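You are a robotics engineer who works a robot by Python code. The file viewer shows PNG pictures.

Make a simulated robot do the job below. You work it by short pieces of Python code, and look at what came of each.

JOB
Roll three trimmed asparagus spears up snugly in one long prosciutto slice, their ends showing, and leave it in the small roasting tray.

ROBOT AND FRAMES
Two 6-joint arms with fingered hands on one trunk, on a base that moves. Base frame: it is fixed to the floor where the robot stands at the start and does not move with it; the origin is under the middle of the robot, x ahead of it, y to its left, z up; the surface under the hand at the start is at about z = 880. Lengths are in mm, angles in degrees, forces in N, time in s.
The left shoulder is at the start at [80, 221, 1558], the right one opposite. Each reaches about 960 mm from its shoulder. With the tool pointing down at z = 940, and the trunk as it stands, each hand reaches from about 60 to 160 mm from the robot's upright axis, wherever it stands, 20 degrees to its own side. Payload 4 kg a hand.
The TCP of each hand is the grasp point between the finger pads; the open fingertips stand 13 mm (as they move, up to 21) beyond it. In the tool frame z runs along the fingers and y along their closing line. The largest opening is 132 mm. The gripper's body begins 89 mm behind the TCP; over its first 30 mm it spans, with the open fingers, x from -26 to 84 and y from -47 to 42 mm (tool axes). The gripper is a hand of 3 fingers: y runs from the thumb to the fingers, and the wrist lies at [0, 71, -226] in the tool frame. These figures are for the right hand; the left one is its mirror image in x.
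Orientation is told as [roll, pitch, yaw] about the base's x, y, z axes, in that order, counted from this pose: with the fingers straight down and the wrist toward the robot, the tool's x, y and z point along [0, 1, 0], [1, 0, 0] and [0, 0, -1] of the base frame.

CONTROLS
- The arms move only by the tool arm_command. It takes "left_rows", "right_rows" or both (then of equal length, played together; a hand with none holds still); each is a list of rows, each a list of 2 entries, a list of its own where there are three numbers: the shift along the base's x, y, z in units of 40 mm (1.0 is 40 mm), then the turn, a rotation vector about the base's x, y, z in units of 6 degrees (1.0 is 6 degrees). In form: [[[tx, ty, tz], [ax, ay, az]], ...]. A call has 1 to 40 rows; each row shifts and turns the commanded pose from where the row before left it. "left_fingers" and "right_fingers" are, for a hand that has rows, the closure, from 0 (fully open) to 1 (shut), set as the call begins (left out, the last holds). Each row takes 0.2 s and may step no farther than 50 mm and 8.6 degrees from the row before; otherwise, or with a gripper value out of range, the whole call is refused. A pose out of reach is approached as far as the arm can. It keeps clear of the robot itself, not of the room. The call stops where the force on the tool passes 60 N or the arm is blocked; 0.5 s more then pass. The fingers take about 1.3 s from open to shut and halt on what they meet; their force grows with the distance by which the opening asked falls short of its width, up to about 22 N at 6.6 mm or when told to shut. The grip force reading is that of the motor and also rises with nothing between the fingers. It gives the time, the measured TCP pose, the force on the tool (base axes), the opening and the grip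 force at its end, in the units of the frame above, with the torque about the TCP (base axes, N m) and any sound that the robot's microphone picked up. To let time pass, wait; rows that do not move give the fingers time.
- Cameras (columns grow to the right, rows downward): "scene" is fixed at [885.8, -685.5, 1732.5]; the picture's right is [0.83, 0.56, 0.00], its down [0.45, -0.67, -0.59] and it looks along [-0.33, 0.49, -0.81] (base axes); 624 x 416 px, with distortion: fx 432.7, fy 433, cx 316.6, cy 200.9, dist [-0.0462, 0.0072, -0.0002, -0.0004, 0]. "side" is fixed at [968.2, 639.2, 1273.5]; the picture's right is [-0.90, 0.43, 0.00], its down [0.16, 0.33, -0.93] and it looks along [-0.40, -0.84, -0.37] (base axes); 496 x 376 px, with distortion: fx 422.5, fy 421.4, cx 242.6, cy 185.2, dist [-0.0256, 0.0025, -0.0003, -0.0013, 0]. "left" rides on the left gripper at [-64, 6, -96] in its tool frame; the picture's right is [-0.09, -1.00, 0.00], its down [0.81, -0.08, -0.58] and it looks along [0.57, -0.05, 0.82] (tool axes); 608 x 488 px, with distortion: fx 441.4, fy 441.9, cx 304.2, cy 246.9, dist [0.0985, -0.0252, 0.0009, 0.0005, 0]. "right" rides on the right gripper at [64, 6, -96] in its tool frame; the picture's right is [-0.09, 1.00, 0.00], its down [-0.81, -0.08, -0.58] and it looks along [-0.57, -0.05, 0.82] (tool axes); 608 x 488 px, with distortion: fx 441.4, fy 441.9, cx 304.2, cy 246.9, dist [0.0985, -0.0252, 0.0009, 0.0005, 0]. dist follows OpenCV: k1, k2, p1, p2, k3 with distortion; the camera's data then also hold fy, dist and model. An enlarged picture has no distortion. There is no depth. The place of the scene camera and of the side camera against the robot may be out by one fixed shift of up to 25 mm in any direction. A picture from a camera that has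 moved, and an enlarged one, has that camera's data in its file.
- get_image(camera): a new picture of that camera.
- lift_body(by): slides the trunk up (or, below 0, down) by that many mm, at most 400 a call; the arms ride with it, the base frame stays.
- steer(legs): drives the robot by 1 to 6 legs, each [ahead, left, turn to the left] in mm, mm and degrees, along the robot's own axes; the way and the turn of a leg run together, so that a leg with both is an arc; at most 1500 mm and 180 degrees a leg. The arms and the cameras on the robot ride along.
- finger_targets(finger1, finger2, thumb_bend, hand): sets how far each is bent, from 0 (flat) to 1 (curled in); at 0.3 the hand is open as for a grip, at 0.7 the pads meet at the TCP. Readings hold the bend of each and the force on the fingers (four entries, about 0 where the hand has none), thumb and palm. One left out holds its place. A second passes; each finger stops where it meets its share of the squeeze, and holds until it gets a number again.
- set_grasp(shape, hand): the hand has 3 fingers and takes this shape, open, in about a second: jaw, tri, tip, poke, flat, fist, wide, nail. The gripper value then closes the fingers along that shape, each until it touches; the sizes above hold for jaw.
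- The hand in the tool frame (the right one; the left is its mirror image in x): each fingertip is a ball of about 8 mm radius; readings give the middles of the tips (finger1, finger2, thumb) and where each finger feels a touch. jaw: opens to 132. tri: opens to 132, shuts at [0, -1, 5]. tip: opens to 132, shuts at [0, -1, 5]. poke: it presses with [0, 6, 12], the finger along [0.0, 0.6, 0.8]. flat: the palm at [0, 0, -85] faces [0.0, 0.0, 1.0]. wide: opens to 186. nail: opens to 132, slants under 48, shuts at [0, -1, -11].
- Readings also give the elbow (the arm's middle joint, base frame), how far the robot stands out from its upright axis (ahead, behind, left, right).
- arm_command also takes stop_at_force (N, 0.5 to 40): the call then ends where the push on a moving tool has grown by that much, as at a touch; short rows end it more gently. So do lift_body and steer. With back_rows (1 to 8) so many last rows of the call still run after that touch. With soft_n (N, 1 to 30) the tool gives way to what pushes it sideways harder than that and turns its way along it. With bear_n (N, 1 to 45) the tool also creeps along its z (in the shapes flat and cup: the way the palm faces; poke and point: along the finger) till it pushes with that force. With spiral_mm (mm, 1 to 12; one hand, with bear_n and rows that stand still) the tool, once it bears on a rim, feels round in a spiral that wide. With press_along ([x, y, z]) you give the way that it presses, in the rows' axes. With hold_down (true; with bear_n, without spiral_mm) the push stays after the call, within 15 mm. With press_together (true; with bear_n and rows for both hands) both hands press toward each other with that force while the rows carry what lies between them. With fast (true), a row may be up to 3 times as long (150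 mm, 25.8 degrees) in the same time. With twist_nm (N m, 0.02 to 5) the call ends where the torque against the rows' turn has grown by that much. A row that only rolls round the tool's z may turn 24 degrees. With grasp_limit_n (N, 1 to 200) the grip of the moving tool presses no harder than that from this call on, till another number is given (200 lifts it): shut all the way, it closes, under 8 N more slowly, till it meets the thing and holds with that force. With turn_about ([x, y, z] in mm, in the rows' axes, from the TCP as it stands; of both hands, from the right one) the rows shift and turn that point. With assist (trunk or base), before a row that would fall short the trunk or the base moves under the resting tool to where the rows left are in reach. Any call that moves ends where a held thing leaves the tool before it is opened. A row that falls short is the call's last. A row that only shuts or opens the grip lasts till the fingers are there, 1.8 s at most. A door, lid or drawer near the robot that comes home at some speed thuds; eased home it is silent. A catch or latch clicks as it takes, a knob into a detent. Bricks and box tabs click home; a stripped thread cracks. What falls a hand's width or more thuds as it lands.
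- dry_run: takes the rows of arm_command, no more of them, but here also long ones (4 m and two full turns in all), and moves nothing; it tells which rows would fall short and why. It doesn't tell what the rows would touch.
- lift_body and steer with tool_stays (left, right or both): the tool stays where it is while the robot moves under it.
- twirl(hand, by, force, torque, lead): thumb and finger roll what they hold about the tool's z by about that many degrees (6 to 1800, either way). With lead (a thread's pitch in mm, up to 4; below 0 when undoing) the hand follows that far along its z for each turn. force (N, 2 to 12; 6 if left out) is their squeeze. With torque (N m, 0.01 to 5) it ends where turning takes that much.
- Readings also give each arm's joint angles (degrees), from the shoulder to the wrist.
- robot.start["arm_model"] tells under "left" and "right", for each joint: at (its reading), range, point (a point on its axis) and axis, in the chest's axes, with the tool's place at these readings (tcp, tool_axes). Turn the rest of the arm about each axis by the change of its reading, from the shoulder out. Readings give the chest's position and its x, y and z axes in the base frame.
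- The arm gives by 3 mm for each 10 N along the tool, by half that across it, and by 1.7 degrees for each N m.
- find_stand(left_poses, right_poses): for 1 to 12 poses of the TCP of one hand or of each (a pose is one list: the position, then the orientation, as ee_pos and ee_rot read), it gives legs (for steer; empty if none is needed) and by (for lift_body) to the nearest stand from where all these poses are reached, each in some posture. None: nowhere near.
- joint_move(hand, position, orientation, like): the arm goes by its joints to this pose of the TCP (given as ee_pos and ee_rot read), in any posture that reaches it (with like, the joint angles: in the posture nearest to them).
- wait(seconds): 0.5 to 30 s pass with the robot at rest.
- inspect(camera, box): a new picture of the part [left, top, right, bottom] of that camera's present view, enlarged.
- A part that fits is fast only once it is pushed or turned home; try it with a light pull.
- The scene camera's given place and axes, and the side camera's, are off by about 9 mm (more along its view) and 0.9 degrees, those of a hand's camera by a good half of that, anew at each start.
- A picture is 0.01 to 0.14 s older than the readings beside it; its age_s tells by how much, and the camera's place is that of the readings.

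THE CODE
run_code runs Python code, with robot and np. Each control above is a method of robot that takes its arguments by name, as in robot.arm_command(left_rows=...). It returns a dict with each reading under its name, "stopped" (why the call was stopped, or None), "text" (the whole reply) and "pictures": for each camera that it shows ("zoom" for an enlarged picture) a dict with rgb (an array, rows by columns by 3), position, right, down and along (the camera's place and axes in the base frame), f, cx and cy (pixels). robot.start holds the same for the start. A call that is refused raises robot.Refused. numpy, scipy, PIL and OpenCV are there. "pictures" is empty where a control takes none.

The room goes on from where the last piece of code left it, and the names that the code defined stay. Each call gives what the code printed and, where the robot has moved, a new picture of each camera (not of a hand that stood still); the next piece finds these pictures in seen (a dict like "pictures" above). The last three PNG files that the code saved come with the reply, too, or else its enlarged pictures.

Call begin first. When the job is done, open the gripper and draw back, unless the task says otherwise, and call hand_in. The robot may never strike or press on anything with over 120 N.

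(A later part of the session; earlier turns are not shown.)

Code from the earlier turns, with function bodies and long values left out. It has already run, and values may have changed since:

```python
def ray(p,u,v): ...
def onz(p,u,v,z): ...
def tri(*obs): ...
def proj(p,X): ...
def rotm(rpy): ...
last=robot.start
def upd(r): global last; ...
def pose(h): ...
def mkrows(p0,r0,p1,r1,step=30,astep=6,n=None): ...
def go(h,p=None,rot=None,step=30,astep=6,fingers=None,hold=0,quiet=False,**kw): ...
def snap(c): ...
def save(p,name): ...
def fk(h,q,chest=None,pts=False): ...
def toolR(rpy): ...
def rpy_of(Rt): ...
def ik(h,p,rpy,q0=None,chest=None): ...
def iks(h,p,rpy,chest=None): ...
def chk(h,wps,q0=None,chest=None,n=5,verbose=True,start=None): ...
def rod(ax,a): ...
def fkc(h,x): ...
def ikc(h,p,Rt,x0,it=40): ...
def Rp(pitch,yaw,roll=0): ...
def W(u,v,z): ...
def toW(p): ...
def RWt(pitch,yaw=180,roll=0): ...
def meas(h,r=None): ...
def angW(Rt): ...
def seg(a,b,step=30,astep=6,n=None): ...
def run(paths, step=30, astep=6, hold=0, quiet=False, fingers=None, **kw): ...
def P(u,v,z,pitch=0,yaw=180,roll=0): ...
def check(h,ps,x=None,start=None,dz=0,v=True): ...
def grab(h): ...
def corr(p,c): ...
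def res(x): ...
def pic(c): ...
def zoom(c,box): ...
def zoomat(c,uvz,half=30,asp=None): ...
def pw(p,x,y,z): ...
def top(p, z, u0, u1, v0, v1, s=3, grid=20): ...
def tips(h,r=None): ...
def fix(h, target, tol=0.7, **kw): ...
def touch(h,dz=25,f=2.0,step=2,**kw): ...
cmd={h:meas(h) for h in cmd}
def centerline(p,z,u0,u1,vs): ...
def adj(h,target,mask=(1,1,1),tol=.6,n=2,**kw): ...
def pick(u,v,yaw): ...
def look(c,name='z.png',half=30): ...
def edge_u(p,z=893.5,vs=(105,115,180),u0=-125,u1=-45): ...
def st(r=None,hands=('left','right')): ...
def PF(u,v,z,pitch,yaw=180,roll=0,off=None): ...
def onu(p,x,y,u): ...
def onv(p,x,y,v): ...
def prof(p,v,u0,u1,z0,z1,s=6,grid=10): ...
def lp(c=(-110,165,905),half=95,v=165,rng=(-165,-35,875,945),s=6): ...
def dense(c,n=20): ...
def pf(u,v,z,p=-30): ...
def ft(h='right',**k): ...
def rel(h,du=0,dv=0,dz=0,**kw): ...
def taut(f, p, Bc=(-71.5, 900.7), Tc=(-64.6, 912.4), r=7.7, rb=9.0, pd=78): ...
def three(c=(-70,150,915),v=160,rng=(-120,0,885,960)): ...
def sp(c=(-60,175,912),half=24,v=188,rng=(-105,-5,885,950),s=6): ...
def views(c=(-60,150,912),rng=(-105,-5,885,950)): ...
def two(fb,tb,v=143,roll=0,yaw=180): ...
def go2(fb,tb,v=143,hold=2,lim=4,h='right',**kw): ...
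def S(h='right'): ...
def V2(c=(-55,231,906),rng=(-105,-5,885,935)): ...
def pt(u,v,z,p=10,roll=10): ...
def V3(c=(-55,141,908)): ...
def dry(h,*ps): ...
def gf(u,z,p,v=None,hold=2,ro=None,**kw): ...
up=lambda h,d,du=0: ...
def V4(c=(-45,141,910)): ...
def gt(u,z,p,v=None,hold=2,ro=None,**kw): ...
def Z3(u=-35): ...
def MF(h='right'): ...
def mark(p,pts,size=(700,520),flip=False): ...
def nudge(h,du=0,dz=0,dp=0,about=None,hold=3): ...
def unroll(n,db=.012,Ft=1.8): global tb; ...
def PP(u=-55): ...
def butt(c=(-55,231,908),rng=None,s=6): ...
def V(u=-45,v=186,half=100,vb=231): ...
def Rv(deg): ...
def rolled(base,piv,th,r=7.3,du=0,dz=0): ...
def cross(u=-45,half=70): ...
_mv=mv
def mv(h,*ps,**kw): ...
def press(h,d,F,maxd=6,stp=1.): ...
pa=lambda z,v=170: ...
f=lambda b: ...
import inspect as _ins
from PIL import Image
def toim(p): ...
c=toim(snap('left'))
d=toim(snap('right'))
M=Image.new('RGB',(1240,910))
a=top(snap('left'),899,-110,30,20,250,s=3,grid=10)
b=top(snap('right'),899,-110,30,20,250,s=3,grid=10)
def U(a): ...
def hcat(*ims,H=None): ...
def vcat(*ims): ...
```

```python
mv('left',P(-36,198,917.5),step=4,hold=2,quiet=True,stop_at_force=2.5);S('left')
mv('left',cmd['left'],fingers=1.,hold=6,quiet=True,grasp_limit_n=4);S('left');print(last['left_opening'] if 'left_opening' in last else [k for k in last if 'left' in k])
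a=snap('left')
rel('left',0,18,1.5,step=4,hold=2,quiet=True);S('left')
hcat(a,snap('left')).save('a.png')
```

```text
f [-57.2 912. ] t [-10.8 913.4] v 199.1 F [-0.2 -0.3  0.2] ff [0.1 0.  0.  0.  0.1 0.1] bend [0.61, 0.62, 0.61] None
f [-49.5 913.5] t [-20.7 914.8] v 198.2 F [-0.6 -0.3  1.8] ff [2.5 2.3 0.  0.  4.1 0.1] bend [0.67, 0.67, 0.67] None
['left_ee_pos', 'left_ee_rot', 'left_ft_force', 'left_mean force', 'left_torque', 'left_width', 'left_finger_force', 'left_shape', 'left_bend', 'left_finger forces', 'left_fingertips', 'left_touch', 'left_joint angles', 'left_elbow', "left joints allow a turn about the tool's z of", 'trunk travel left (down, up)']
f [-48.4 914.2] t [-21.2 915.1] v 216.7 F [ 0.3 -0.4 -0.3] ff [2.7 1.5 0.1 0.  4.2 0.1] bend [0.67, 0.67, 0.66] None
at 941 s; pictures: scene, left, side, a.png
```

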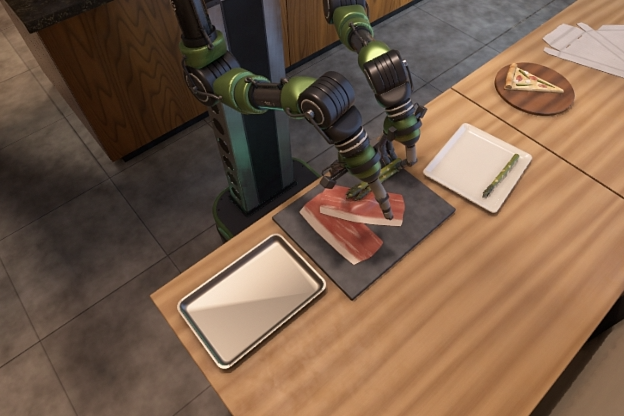

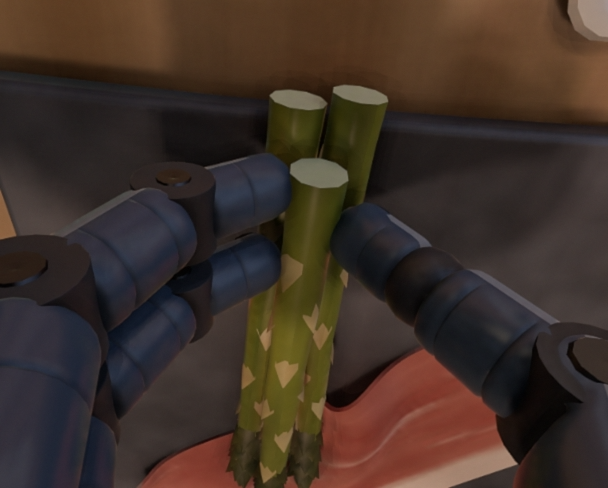

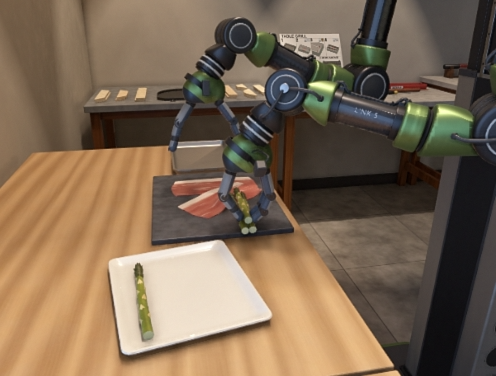

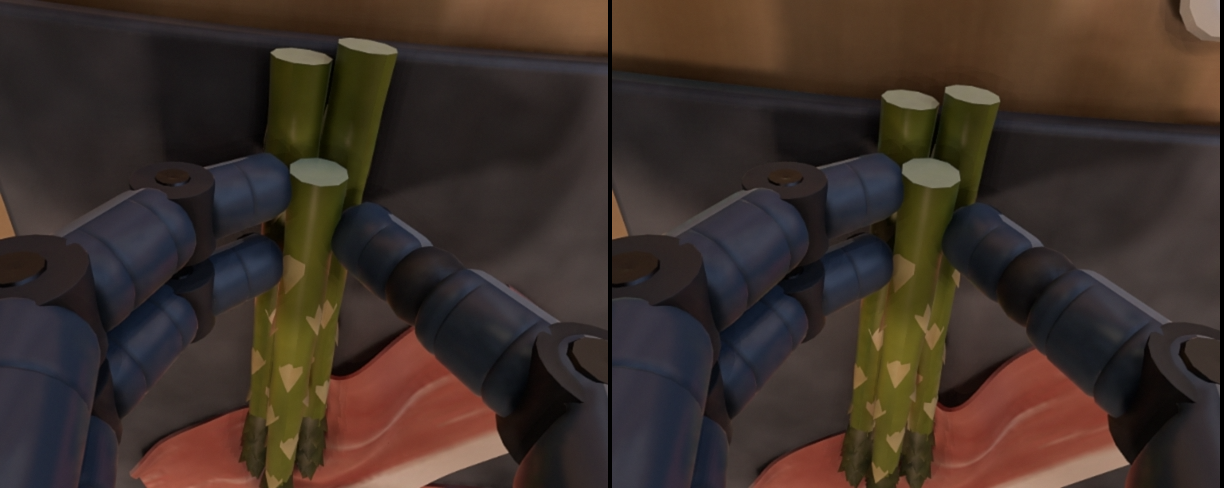

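```python
rel('left',0,0,5,step=3,hold=1,quiet=True);S('left')
rel('left',0,9,0,step=3,hold=1,quiet=True);S('left')
rel('left',-.5,0,-4,step=2,hold=2,quiet=True);S('left')
hcat(butt((-38,243,905)),top(snap('right'),903,-90,20,40,260,s=3,grid=10),H=520).save('a.png')
```

```text
f [-48.3 918.6] t [-21.1 919.5] v 215.1 F [ 0.7 -0.  -0.2] ff [2.6 1.4 0.1 0.  4.1 0.1] bend [0.67, 0.67, 0.66] None
f [-49.4 919.2] t [-22.1 920.1] v 224.4 F [-0.6  0.3  0.1] ff [2.8 1.4 0.1 0.  4.2 0.1] bend [0.67, 0.67, 0.66] None
f [-50.7 915.8] t [-23.5 916.7] v 225.9 F [ 0.5 -0.7  0.3] ff [3.1 1.5 0.1 0.  4.9 0. ] bend [0.67, 0.67, 0.66] None
at 944 s; pictures: scene, left, side, a.png
```

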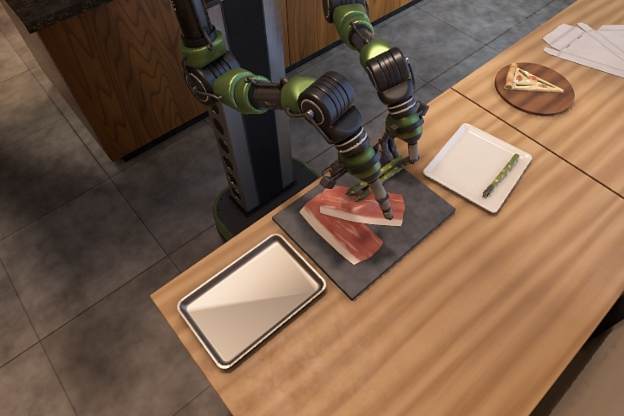

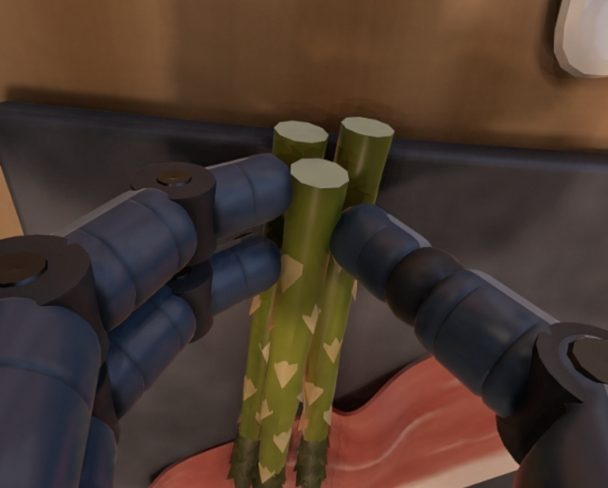

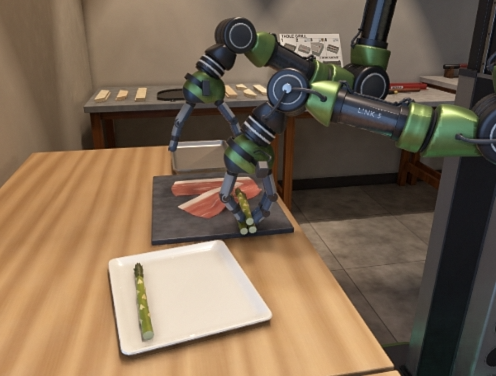

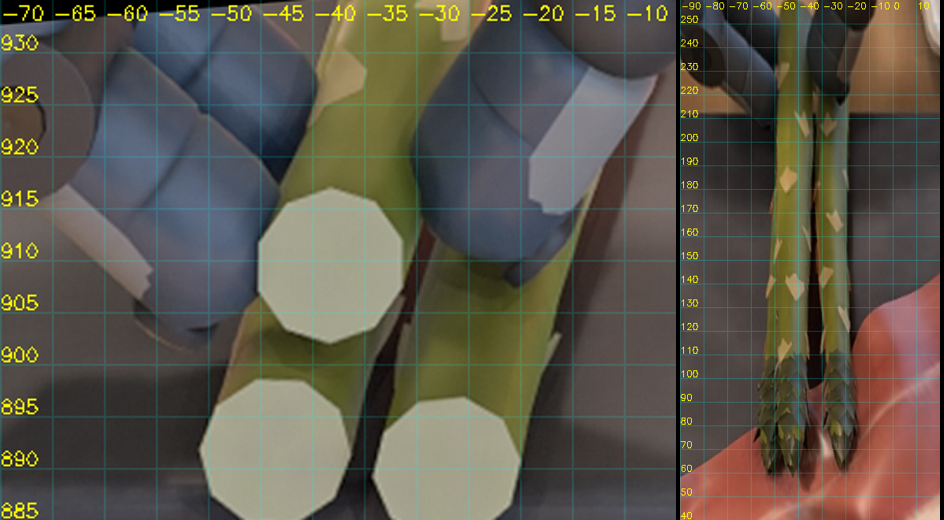

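```python
rel('left',3,0,-2,step=2,hold=2,quiet=True);S('left')
mv('left',cmd['left'],fingers=.66,hold=3,quiet=True);S('left')
rel('left',0,0,20,step=6,hold=1,quiet=True)
mv('left',P(-35,165,940),fingers=.6,hold=2,quiet=True);S('left')
hcat(top(snap('left'),900,-100,30,40,260,s=3,grid=10),top(snap('right'),900,-100,30,40,260,s=3,grid=10)).save('a.png')
```

```text
f [-47.2 914.3] t [-19.9 915.2] v 223.5 F [0.3 0.6 2.1] ff [3.2 1.7 0.  0.  7.3 0.1] bend [0.67, 0.66, 0.66] None
f [-64.4 913.8] t [ -2.7 915.4] v 224.5 F [ 0.5 -0.1 -0.6] ff [0.  0.1 0.  0.  0.  0. ] bend [0.56, 0.57, 0.56] None
f [-69.7 935.2] t [ -1.6 936.8] v 164.0 F [0.1 0.7 0.1] ff [0. 0. 0. 0. 0. 0.] bend [0.54, 0.54, 0.54] None
at 950 s; pictures: scene, left, side, a.png
```

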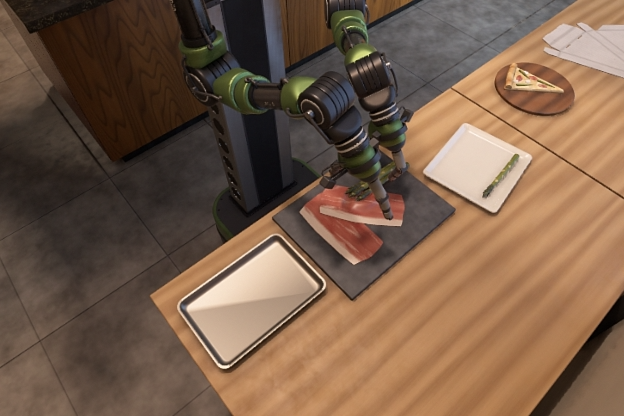

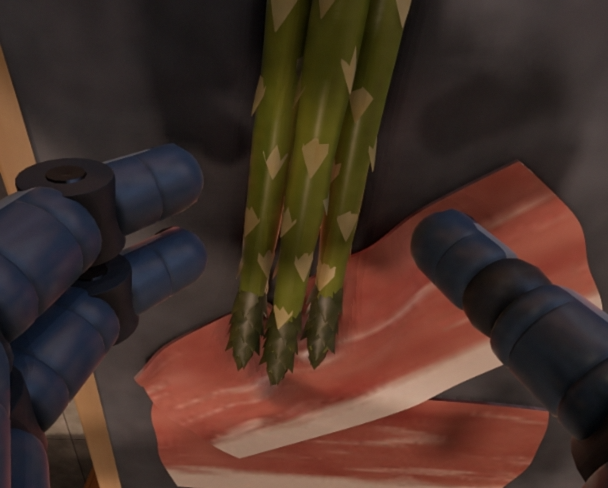

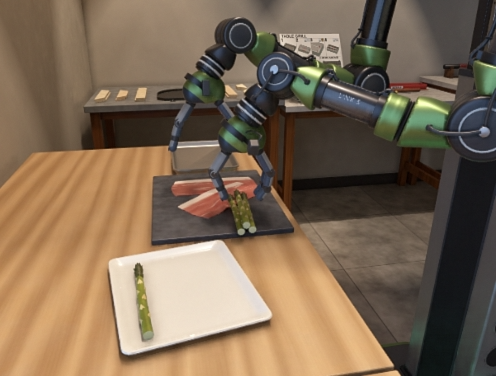

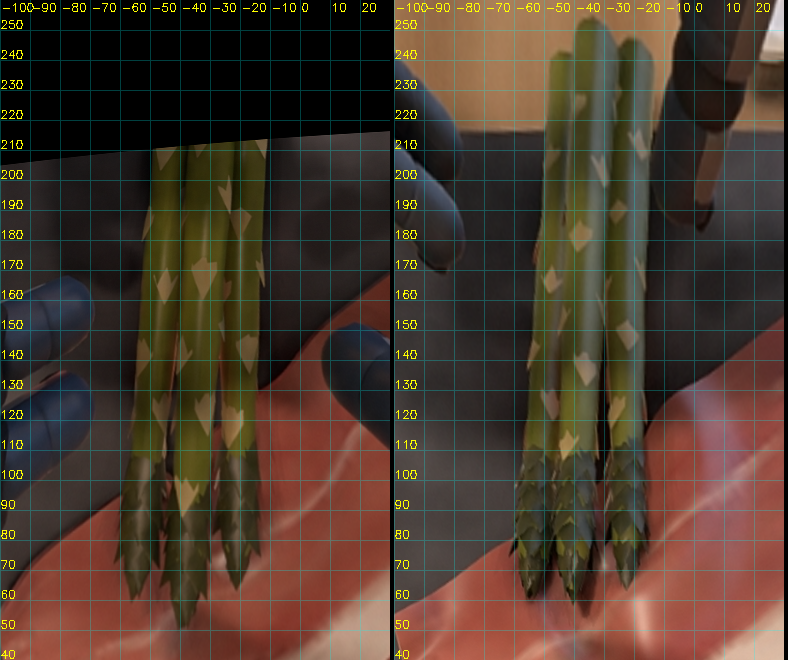

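```python
mv('left',P(-30.5,161,920),fingers=.64,hold=1,quiet=True);S('left')
mv('left',P(-30.5,161,906.5),step=4,hold=2,quiet=True,stop_at_force=2.5);S('left')
mv('left',cmd['left'],fingers=1.,hold=8,quiet=True,grasp_limit_n=8);S('left')
a=snap('left');b=butt((-30,243,905))
hcat(a,b,H=450).save('a.png')
```

```text
f [-62.3 914.5] t [  1.6 916.8] v 159.6 F [-0.2 -0.3 -0.8] ff [0.  0.  0.1 0.  0.  0. ] bend [0.56, 0.56, 0.56] None
L uvz [-30.8 161.2 905.7] pyr [ -0.1 179.9  -0. ] F [ 0.8 -0.6  0.9] w 47.1 gf 0.2 ff [0.0, 0.1, 0.0, 0.0, 0.0, 0.0] | cmd [-30.8 161.2 905.7]
STOPPED stopped in row 6 (left hand): the force on the tool changed by as much as was asked; the commanded pose now li
f [-62.5 900.8] t [  2.5 901.6] v 161.2 F [ 0.8 -0.6  0.9] ff [0.  0.1 0.  0.  0.  0. ] bend [0.56, 0.56, 0.56] stopped in row 6 (left hand): the force on the tool changed by as much as was asked; the commanded pose now lies on the row's line, as far along as the tool got
f [-50.1 904.9] t [-10.3 906.7] v 160.3 F [-0.5  0.9  4.1] ff [4.3 1.9 0.  0.1 5.  0. ] bend [0.65, 0.62, 0.62] None
at 959 s; pictures: scene, left, side, a.png
```

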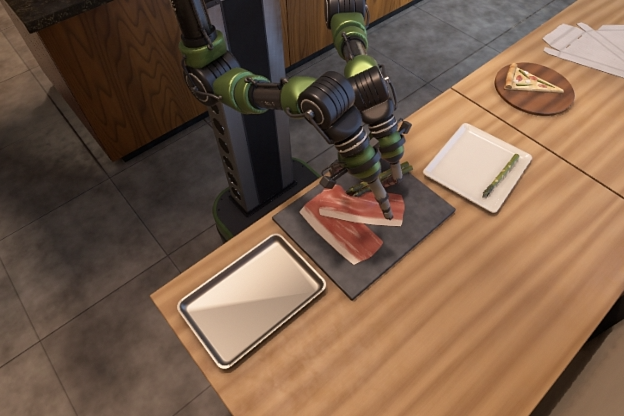

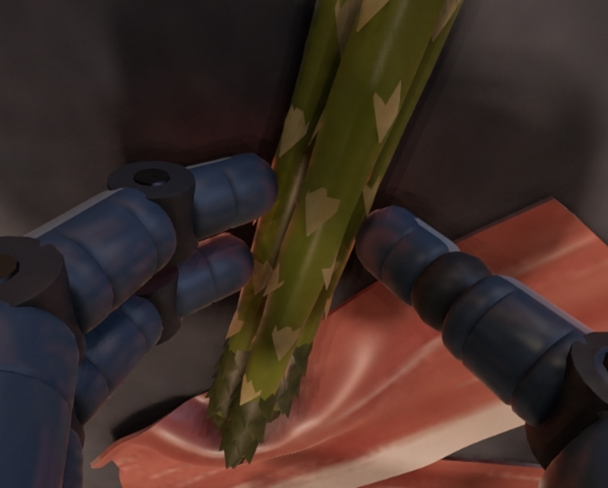

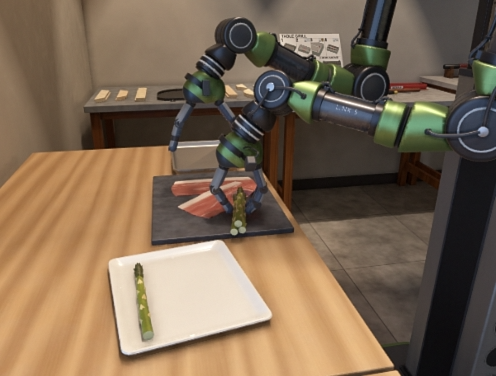

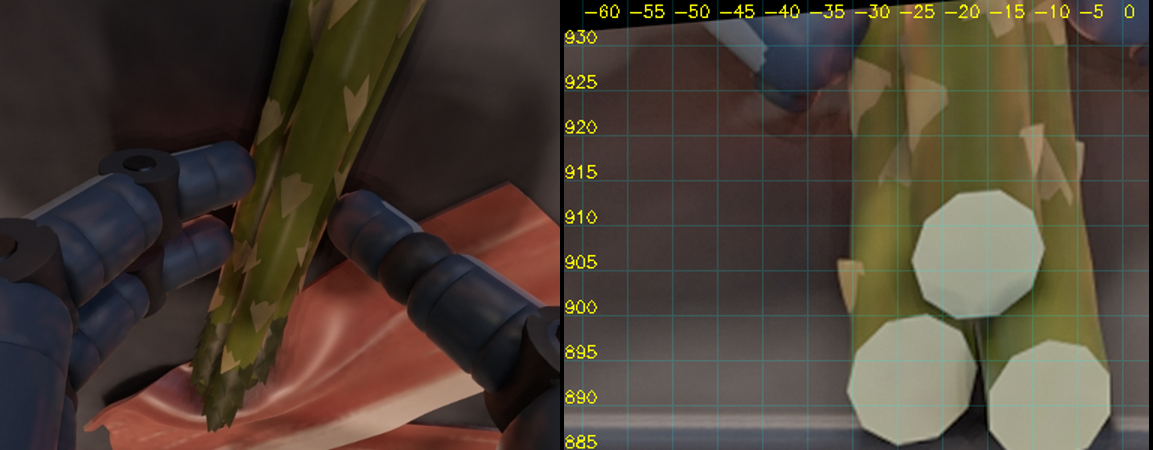

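```python
rel('left',0,0,12,step=3,hold=3,quiet=True);S('left');print(MF('left'))
hcat(snap('left'),zoomat('side',(-30,180,905),60),H=450).save('a.png')
```

```text
f [-44.4 914.9] t [-17.1 916.3] v 160.5 F [ 0.3 -0.3 -0.8] ff [3.  1.8 0.  0.  4.5 0. ] bend [0.69, 0.65, 0.65] None
[-0.2 -0.  -0.3]
at 963 s; pictures: scene, left, side, a.png
```

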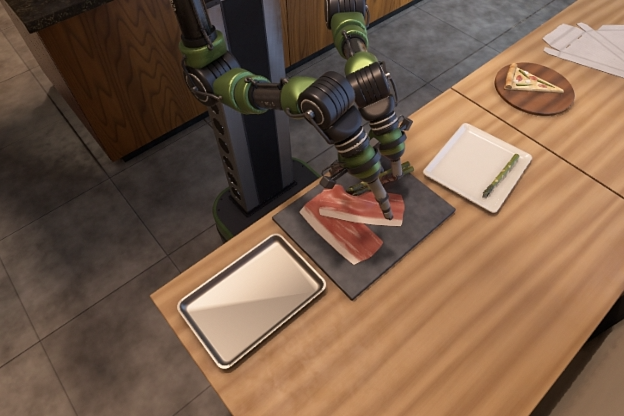

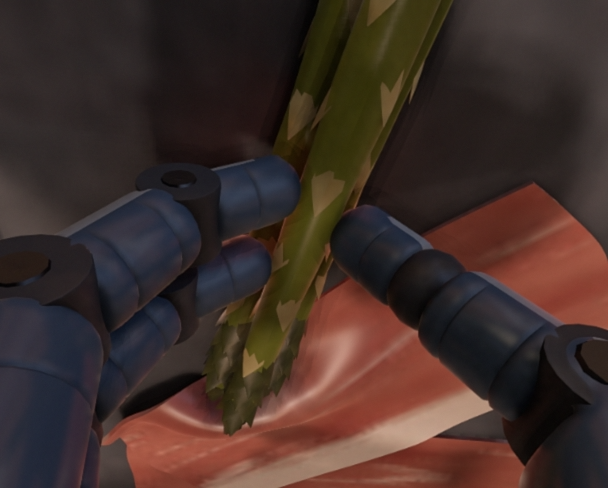

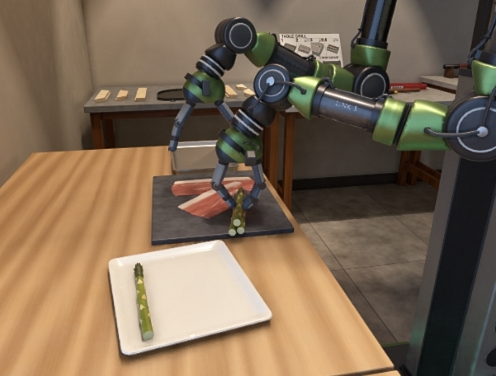

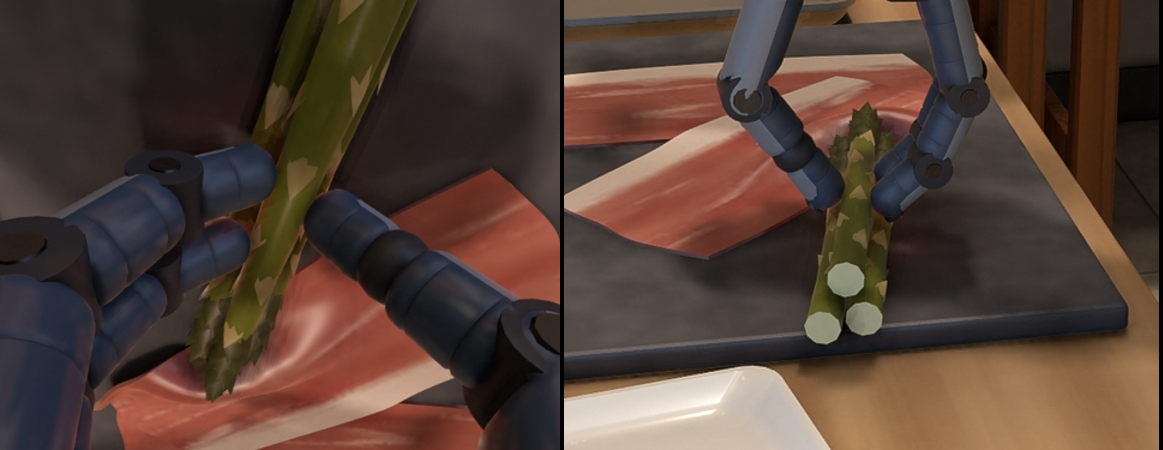

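```python
rel('left',0,0,30,step=8,hold=2,quiet=True);S('left')
check('left',[P(40,161,950,0,186),P(128,161,950,-10,190),P(128,161,912,-10,190)])
hcat(top(snap('left'),940,-100,30,60,260,s=3,grid=10),top(snap('right'),899,-100,30,40,260,s=3,grid=10),zoomat('side',(-30,180,925),60),H=520).save('a.png')
```

```text
f [-45.2 945.7] t [-17.9 947.1] v 159.7 F [-0.3 -0.5 -0.8] ff [3.1 1.9 0.  0.1 5.  0. ] bend [0.69, 0.65, 0.65] None
left [ 40. 161. 950.] [   0. -174.   -0.] q [ -30.7   12.6   91.2  -23.9  -71.5 -142.2] err 0.1
left [128. 161. 950.] [ -10. -170.   -0.] q [ -28.2   19.8   78.4  -32.1  -59.  -134.2] err 0.2
left [128. 161. 912.] [ -10. -170.   -0.] q [ -28.2   19.9   71.9  -34.5  -53.7 -130. ] err 0.0
at 964 s; pictures: scene, left, side, a.png
```

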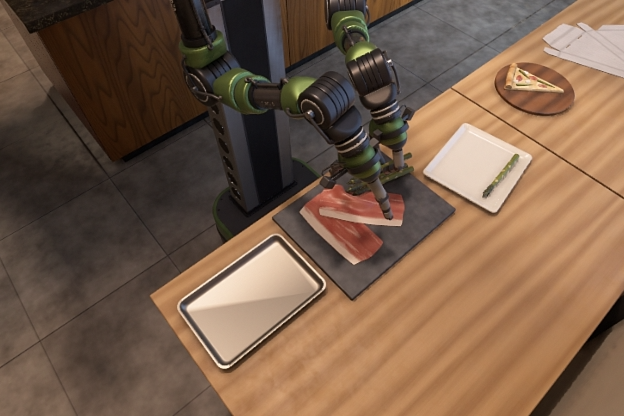

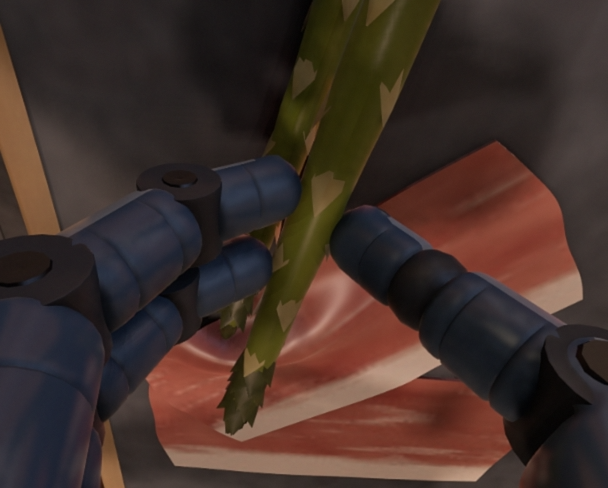

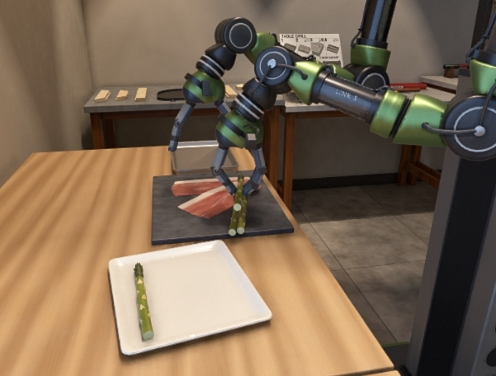

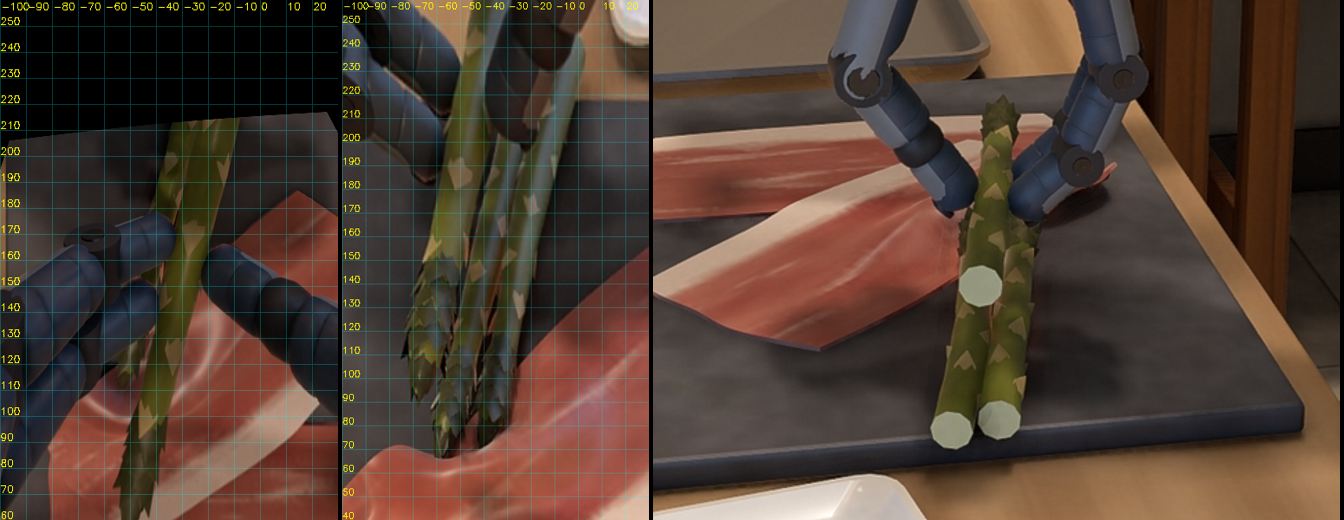

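```python
mv('left',P(40,161,950,0,186),P(128,163,945,0,191),P(128,163,916,0,191),step=20,hold=1,quiet=True);S('left')
mv('left',P(128,163,907,0,191),step=3,hold=2,quiet=True,stop_at_force=1.5);S('left')
a=snap('left')
mv('left',cmd['left'],fingers=.75,hold=3,quiet=True);S('left')
rel('left',0,0,35,step=8,hold=1,quiet=True)
b=snap('left')
mv('left',P(-25,175,965,0,170),fingers=.6,hold=2,quiet=True)
vcat(hcat(a,b,H=350),hcat(zoomat('right',(-45,80,900),120),top(snap('left'),899,-100,30,40,250,s=2.4,grid=10),H=500)).save('a.png')
```

```text
f [115.4 912.5] t [142.2 913.9] v 165.0 F [ 0.3 -0.1 -0.6] ff [3.1 1.7 0.  0.  4.9 0.1] bend [0.69, 0.65, 0.65] None
f [115.4 904. ] t [142.2 905.4] v 164.3 F [1.  0.3 0.3] ff [3.1 1.8 0.  0.  4.9 0.1] bend [0.69, 0.65, 0.65] None
f [104.5 902.9] t [153.4 904.7] v 166.5 F [ 0.8  0.  -0.3] ff [0.1 0.  0.  0.  0.1 0. ] bend [0.6, 0.6, 0.6] None
at 974 s; pictures: scene, left, side, a.png
```

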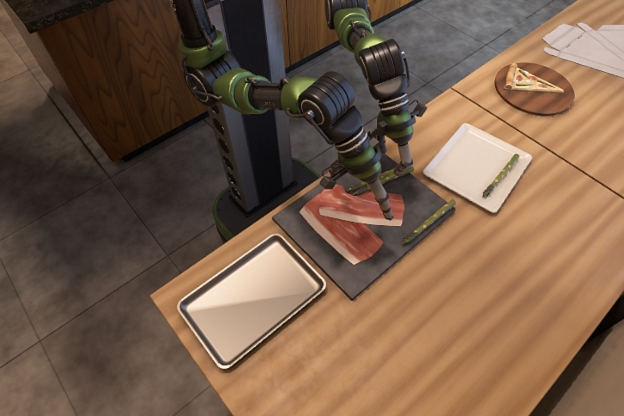

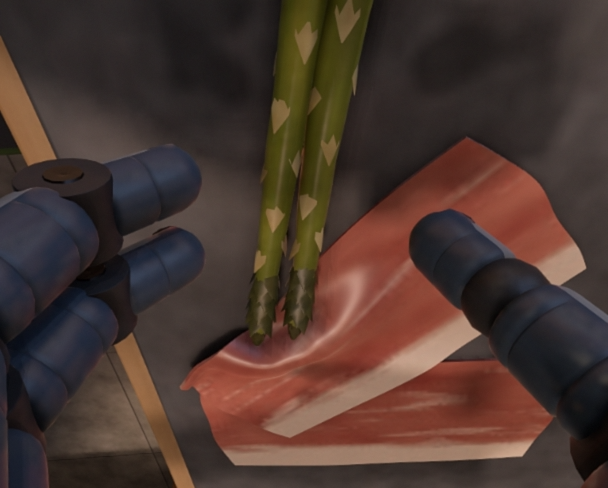

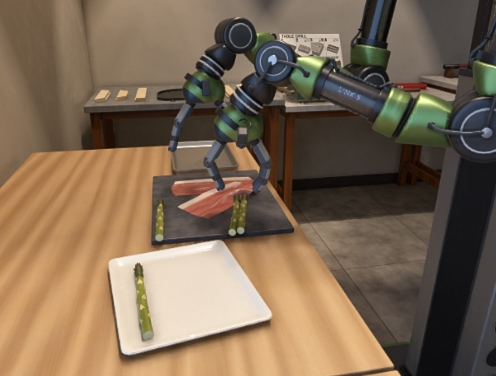

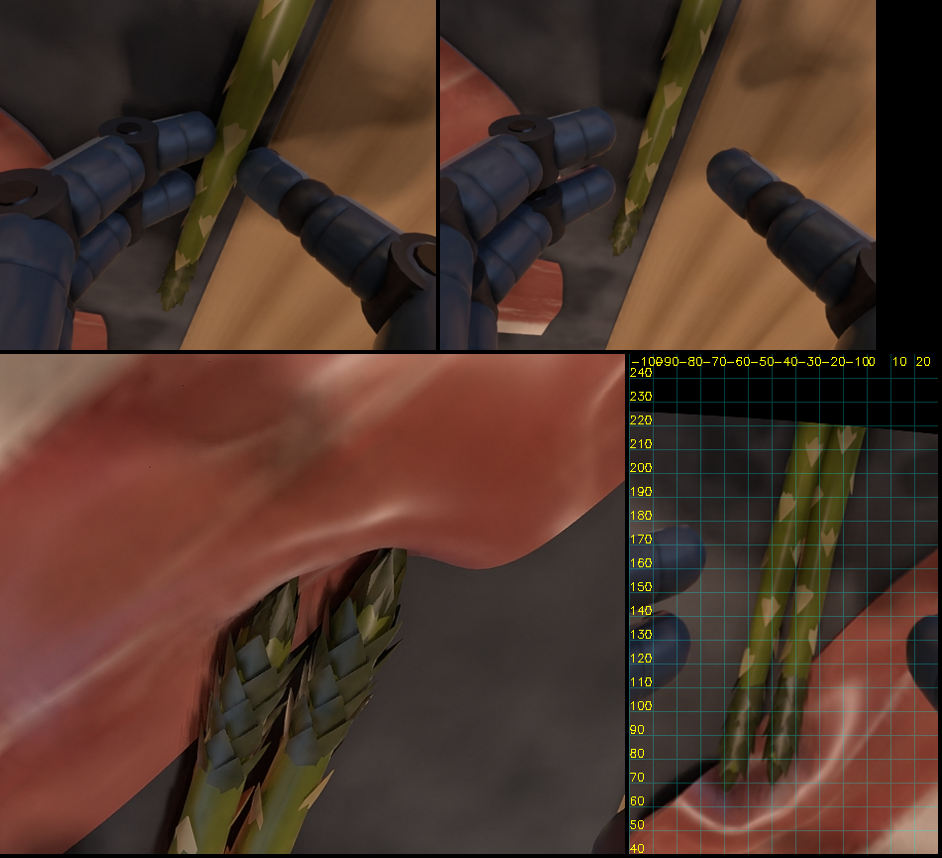

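```python
mv('left',P(-28.5,160,935,0,167),hold=1,quiet=True)
r=upd(robot.set_grasp(shape='nail',hand='left'))
for fcl in [.6,.68,.72]:
    mv('left',cmd['left'],fingers=fcl,hold=4,quiet=True)
    print(fcl,last['left_width'],np.round(last['left_fingertips'],1).tolist(),last['left_bend'])
S('left')
hcat(snap('left'),zoomat('side',(-30,160,915),50),H=450).save('a.png')
```

```text
0.6 52.6 [[-12.3, 35.0, -7.5], [12.2, 34.7, -7.0], [0.3, -34.9, -9.4]] [0.57, 0.57, 0.48]
0.68 41.4 [[-12.6, 29.8, -10.6], [12.0, 29.5, -10.1], [-0.1, -30.1, -12.5]] [0.61, 0.61, 0.48]
0.72 35.8 [[-12.1, 25.2, -11.5], [11.9, 25.7, -10.8], [-0.2, -27.5, -10.3]] [0.63, 0.63, 0.48]
f [-54.  945.7] t [ -2.4 944.8] v 152.9 F [-0.1  0.2 -0.3] ff [0.1 0.  0.  0.  0.  0. ] bend [0.63, 0.63, 0.48] None
at 981 s; pictures: scene, left, side, a.png
```

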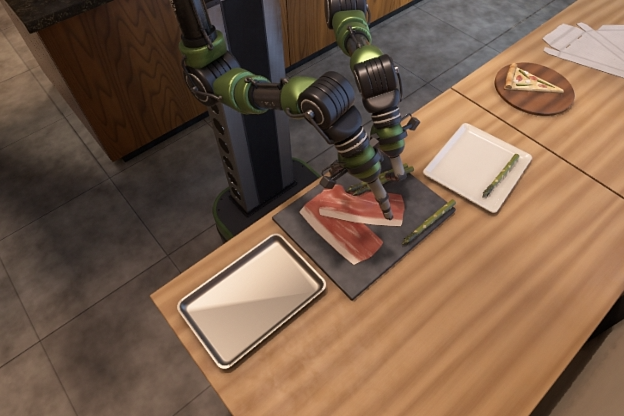

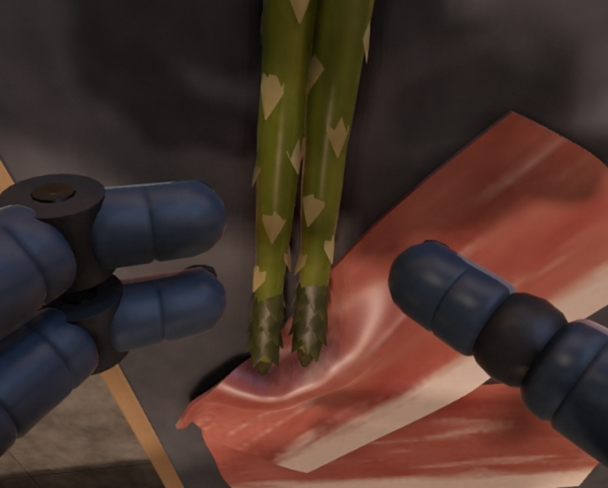

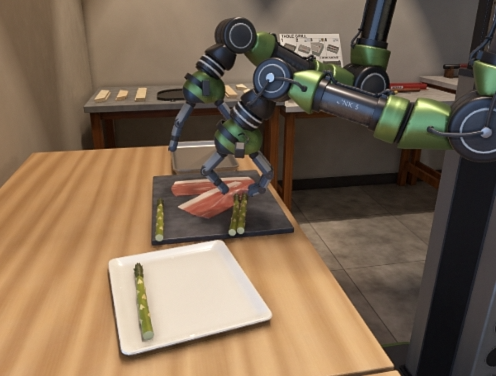

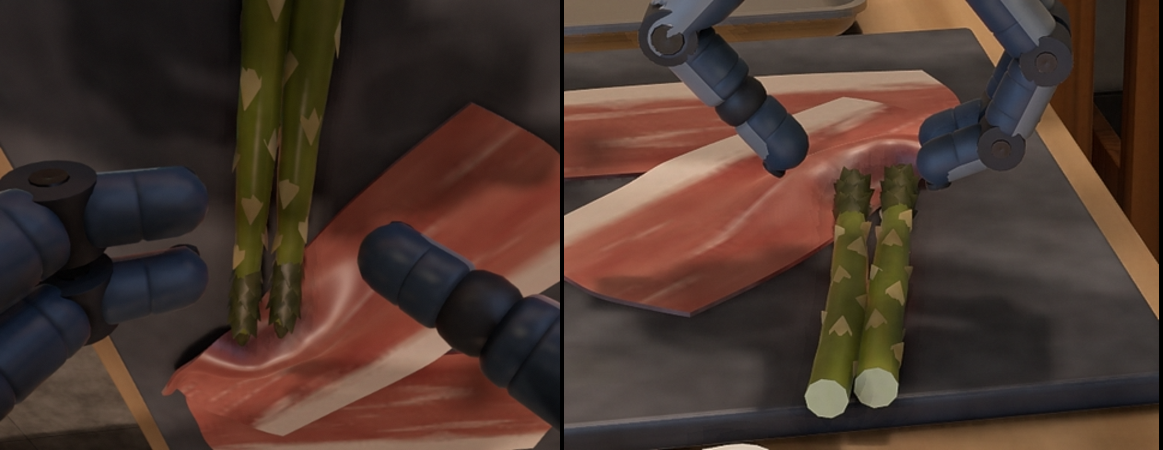

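```python
mv('left',P(-27.5,164,900,0,167),fingers=.70,step=10,hold=1,quiet=True);S('left')
mv('left',P(-27.5,164,887,0,167),step=2,hold=2,quiet=True,stop_at_force=2.);S('left')
a=snap('left')
mv('left',cmd['left'],fingers=1.,hold=8,quiet=True,grasp_limit_n=5,bear_n=2);S('left')
b=snap('left')
rel('left',0,0,12,step=4,hold=3,quiet=True);S('left');print(MF('left'))
vcat(hcat(a,b,H=350),hcat(snap('left'),zoomat('side',(-30,180,910),50),H=400)).save('a.png')
```

```text
f [-54.2 912.6] t [  1.4 912.7] v 158.3 F [-0.3 -0.5 -0.6] ff [0.1 0.  0.  0.1 0.  0. ] bend [0.62, 0.62, 0.48] None
L uvz [-25.8 164.4 890.4] pyr [ -0.  167.1   0.1] F [-0.3 -0.5  0.7] w 39.3 gf 0.0 ff [0.1, 0.0, 0.0, 0.1, 0.1, 0.0] | cmd [-25.8 164.4 890.4]
STOPPED stopped in row 8 (left hand): the force on the tool changed by as much as was asked; the commanded pose now li
f [-53.3 901.2] t [  2.2 902.6] v 158.0 F [-0.3 -0.5  0.7] ff [0.1 0.  0.  0.1 0.1 0. ] bend [0.62, 0.62, 0.48] stopped in row 8 (left hand): the force on the tool changed by as much as was asked; the commanded pose now lies on the row's line, as far along as the tool got
f [-45.5 901.4] t [ -5.8 902.7] v 158.9 F [-0.4  0.2  0.9] ff [2.3 2.9 0.  0.  5.6 0. ] bend [0.68, 0.68, 0.48] None
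f [-33.8 914.1] t [-11.5 915.3] v 160.8 F [-0.1  0.1  0.6] ff [0.3 0.2 0.  0.  0.  0. ] bend [0.75, 0.74, 0.53] None
[ 0.1 -0.1  0.3]
at 993 s; pictures: scene, left, side, a.png
```

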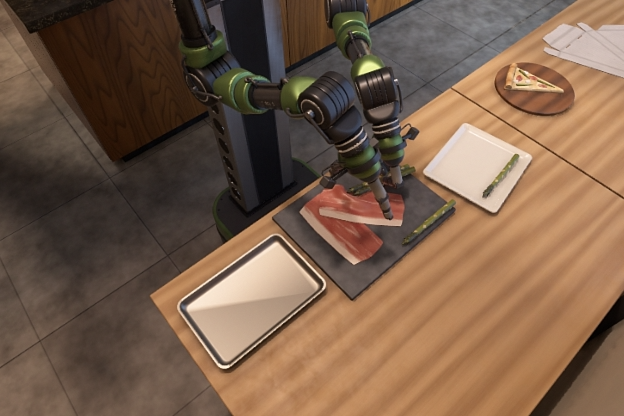

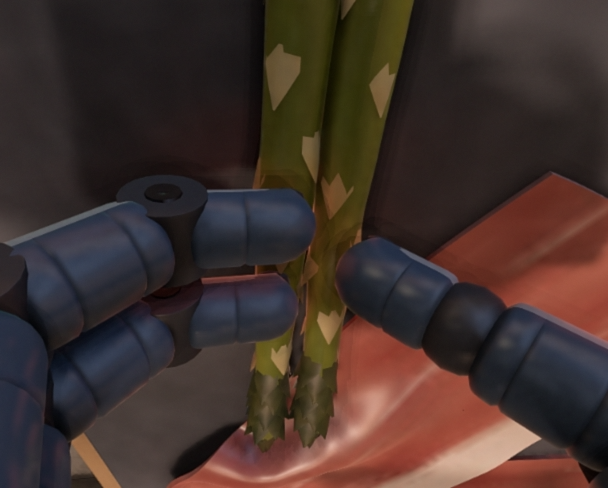

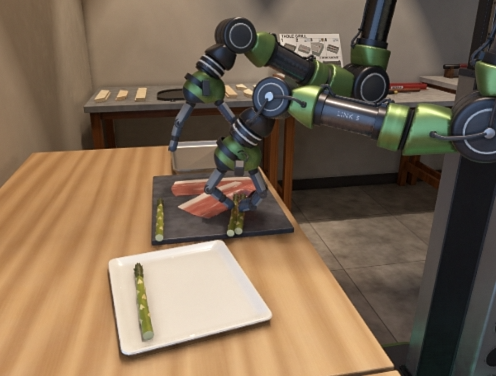

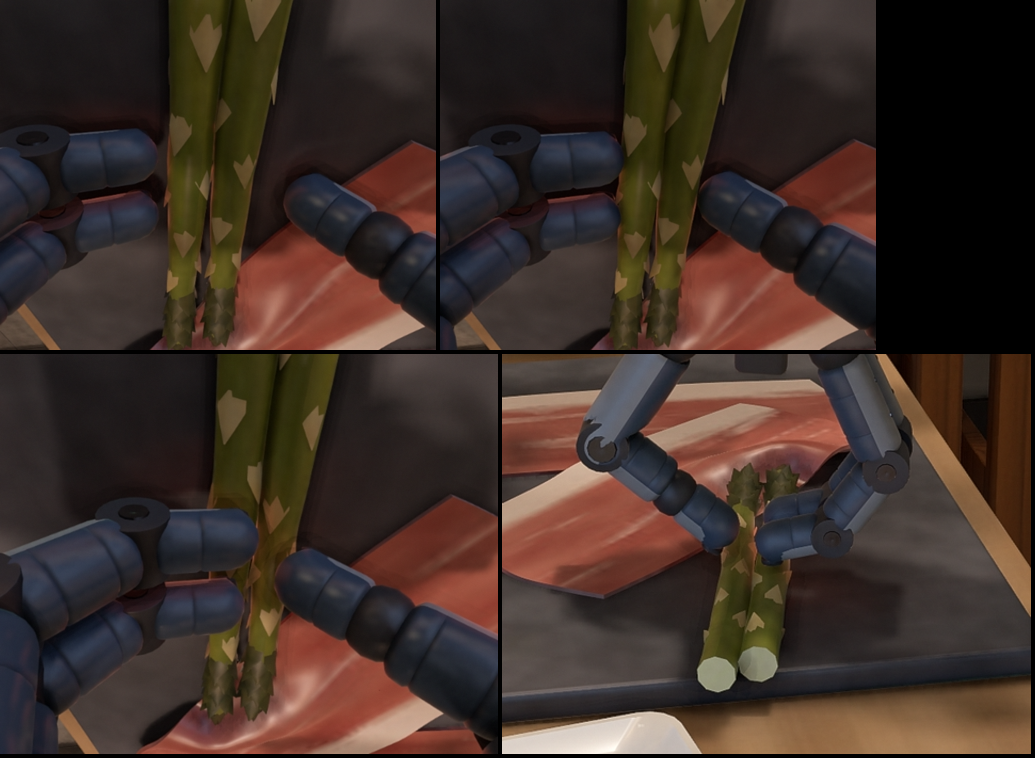

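```python
rel('left',0,0,30,step=10,quiet=True)
upd(robot.set_grasp(shape='jaw',hand='left'))
mv('left',cmd['left'],fingers=.35,hold=4,quiet=True)
FL=np.array(last['left_fingertips'])[:2].mean(0);print(FL)
def gl(u,v,z,pitch=0,yaw=180,roll=0,off=None,hold=2,**kw):
    r=mv('left',PF(u,v,z,pitch,yaw,roll,off=FL if off is None else off),hold=hold,quiet=True,**kw)
    t=tips('left');print('L f',t[:2].round(1).tolist(),'t',t[2].round(1).tolist(),'F',MF('left'),(r['stopped'] or '')[:40]);return r
gl(-28,168,925,-8,167)
hcat(top(snap('left'),899,-100,30,60,250,s=3,grid=10),top(snap('right'),899,-100,30,60,250,s=3,grid=10)).save('a.png')
```

```text
[ 0.2 50.7  5. ]
L f [[-24.2, 178.0, 926.0], [-29.6, 154.3, 926.2]] t [72.2, 143.2, 940.7] F [ 0.7 -0.1 -0.1]
at 998 s; pictures: scene, left, side, a.png
```

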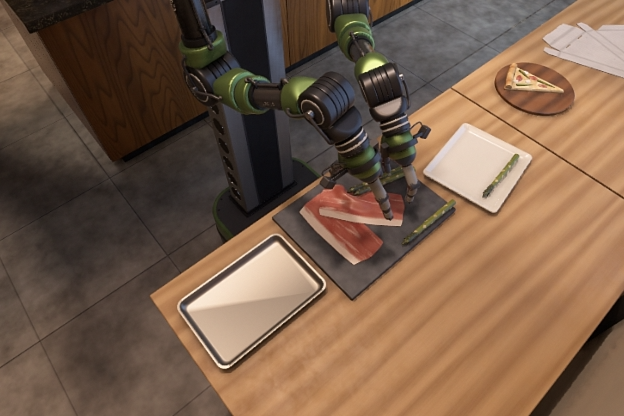

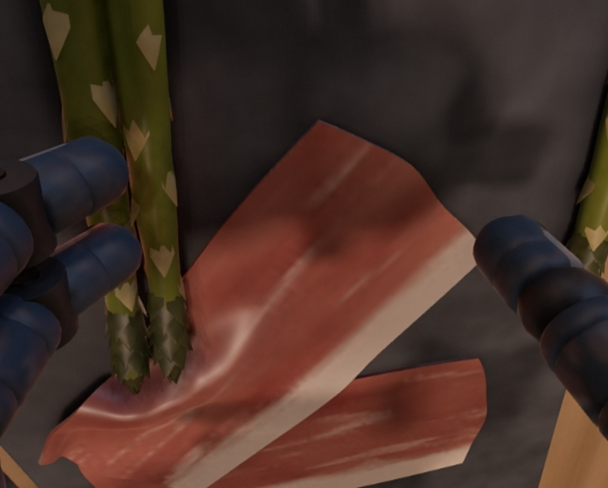

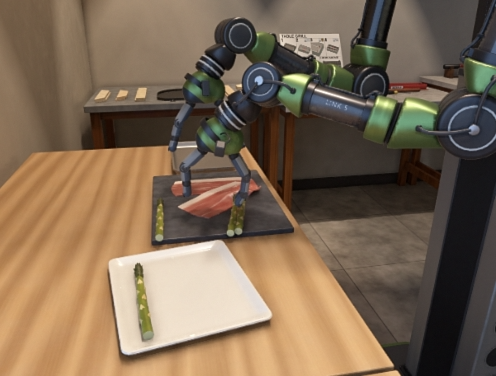

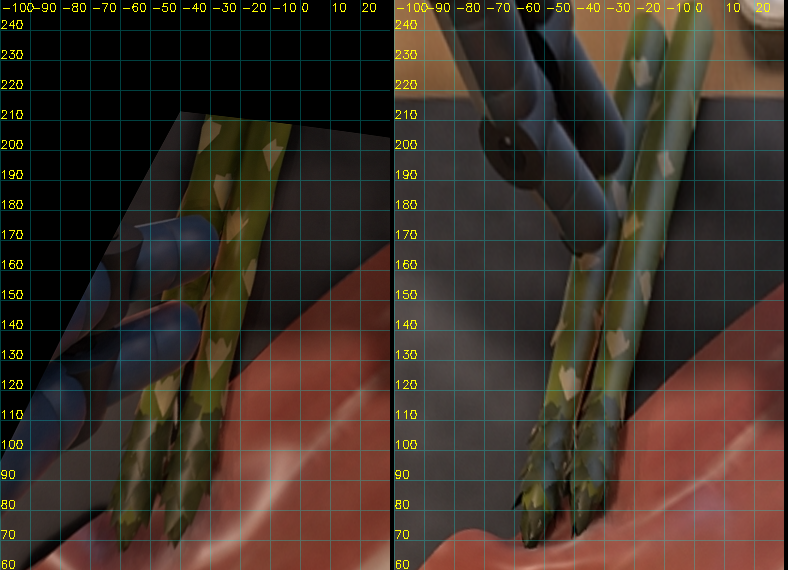

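```python
gl(-28.5,168,908,-8,167,step=2,stop_at_force=1.5)
z0=tips('left')[:2,2].mean()
gl(-37,170,z0-.8,-8,167,step=2,hold=0)
gl(-46,172,z0-1.5,-8,167,step=2)
gl(-46,172,z0+15,-8,167,step=5)
hcat(top(snap('left'),899,-100,30,60,250,s=3,grid=10),top(snap('right'),899,-100,30,60,250,s=3,grid=10)).save('a.png')
```

```text
L uvz [ 20.3 156.7 926.9] pyr [ -7.8 167.1  -0.1] F [ 0.3  0.7 -0.1] w 84.4 gf 0.0 ff [0.3, 0.0, 0.1, 0.0, 0.1, 0.0] | cmd [ 20.3 156.7 926.9]
STOPPED stopped in row 8 (left hand): the force on the tool changed by as much as was asked; the commanded pose now li
L f [[-25.3, 179.6, 915.1], [-30.7, 155.9, 915.3]] t [71.1, 144.8, 929.8] F None stopped in row 8 (left hand): the force 
L f [[-35.9, 182.2, 914.8], [-38.8, 158.3, 916.9]] t [62.3, 146.4, 930.6] F None 
L f [[-44.9, 184.5, 915.2], [-51.1, 162.0, 914.7]] t [51.3, 149.4, 929.5] F [-0.6  0.6  2. ] 
L f [[-43.1, 183.6, 929.2], [-48.4, 161.0, 928.9]] t [53.1, 148.5, 943.7] F [ 0.4 -0.5 -0.4]
at 1004 s; pictures: scene, left, side, a.png
```

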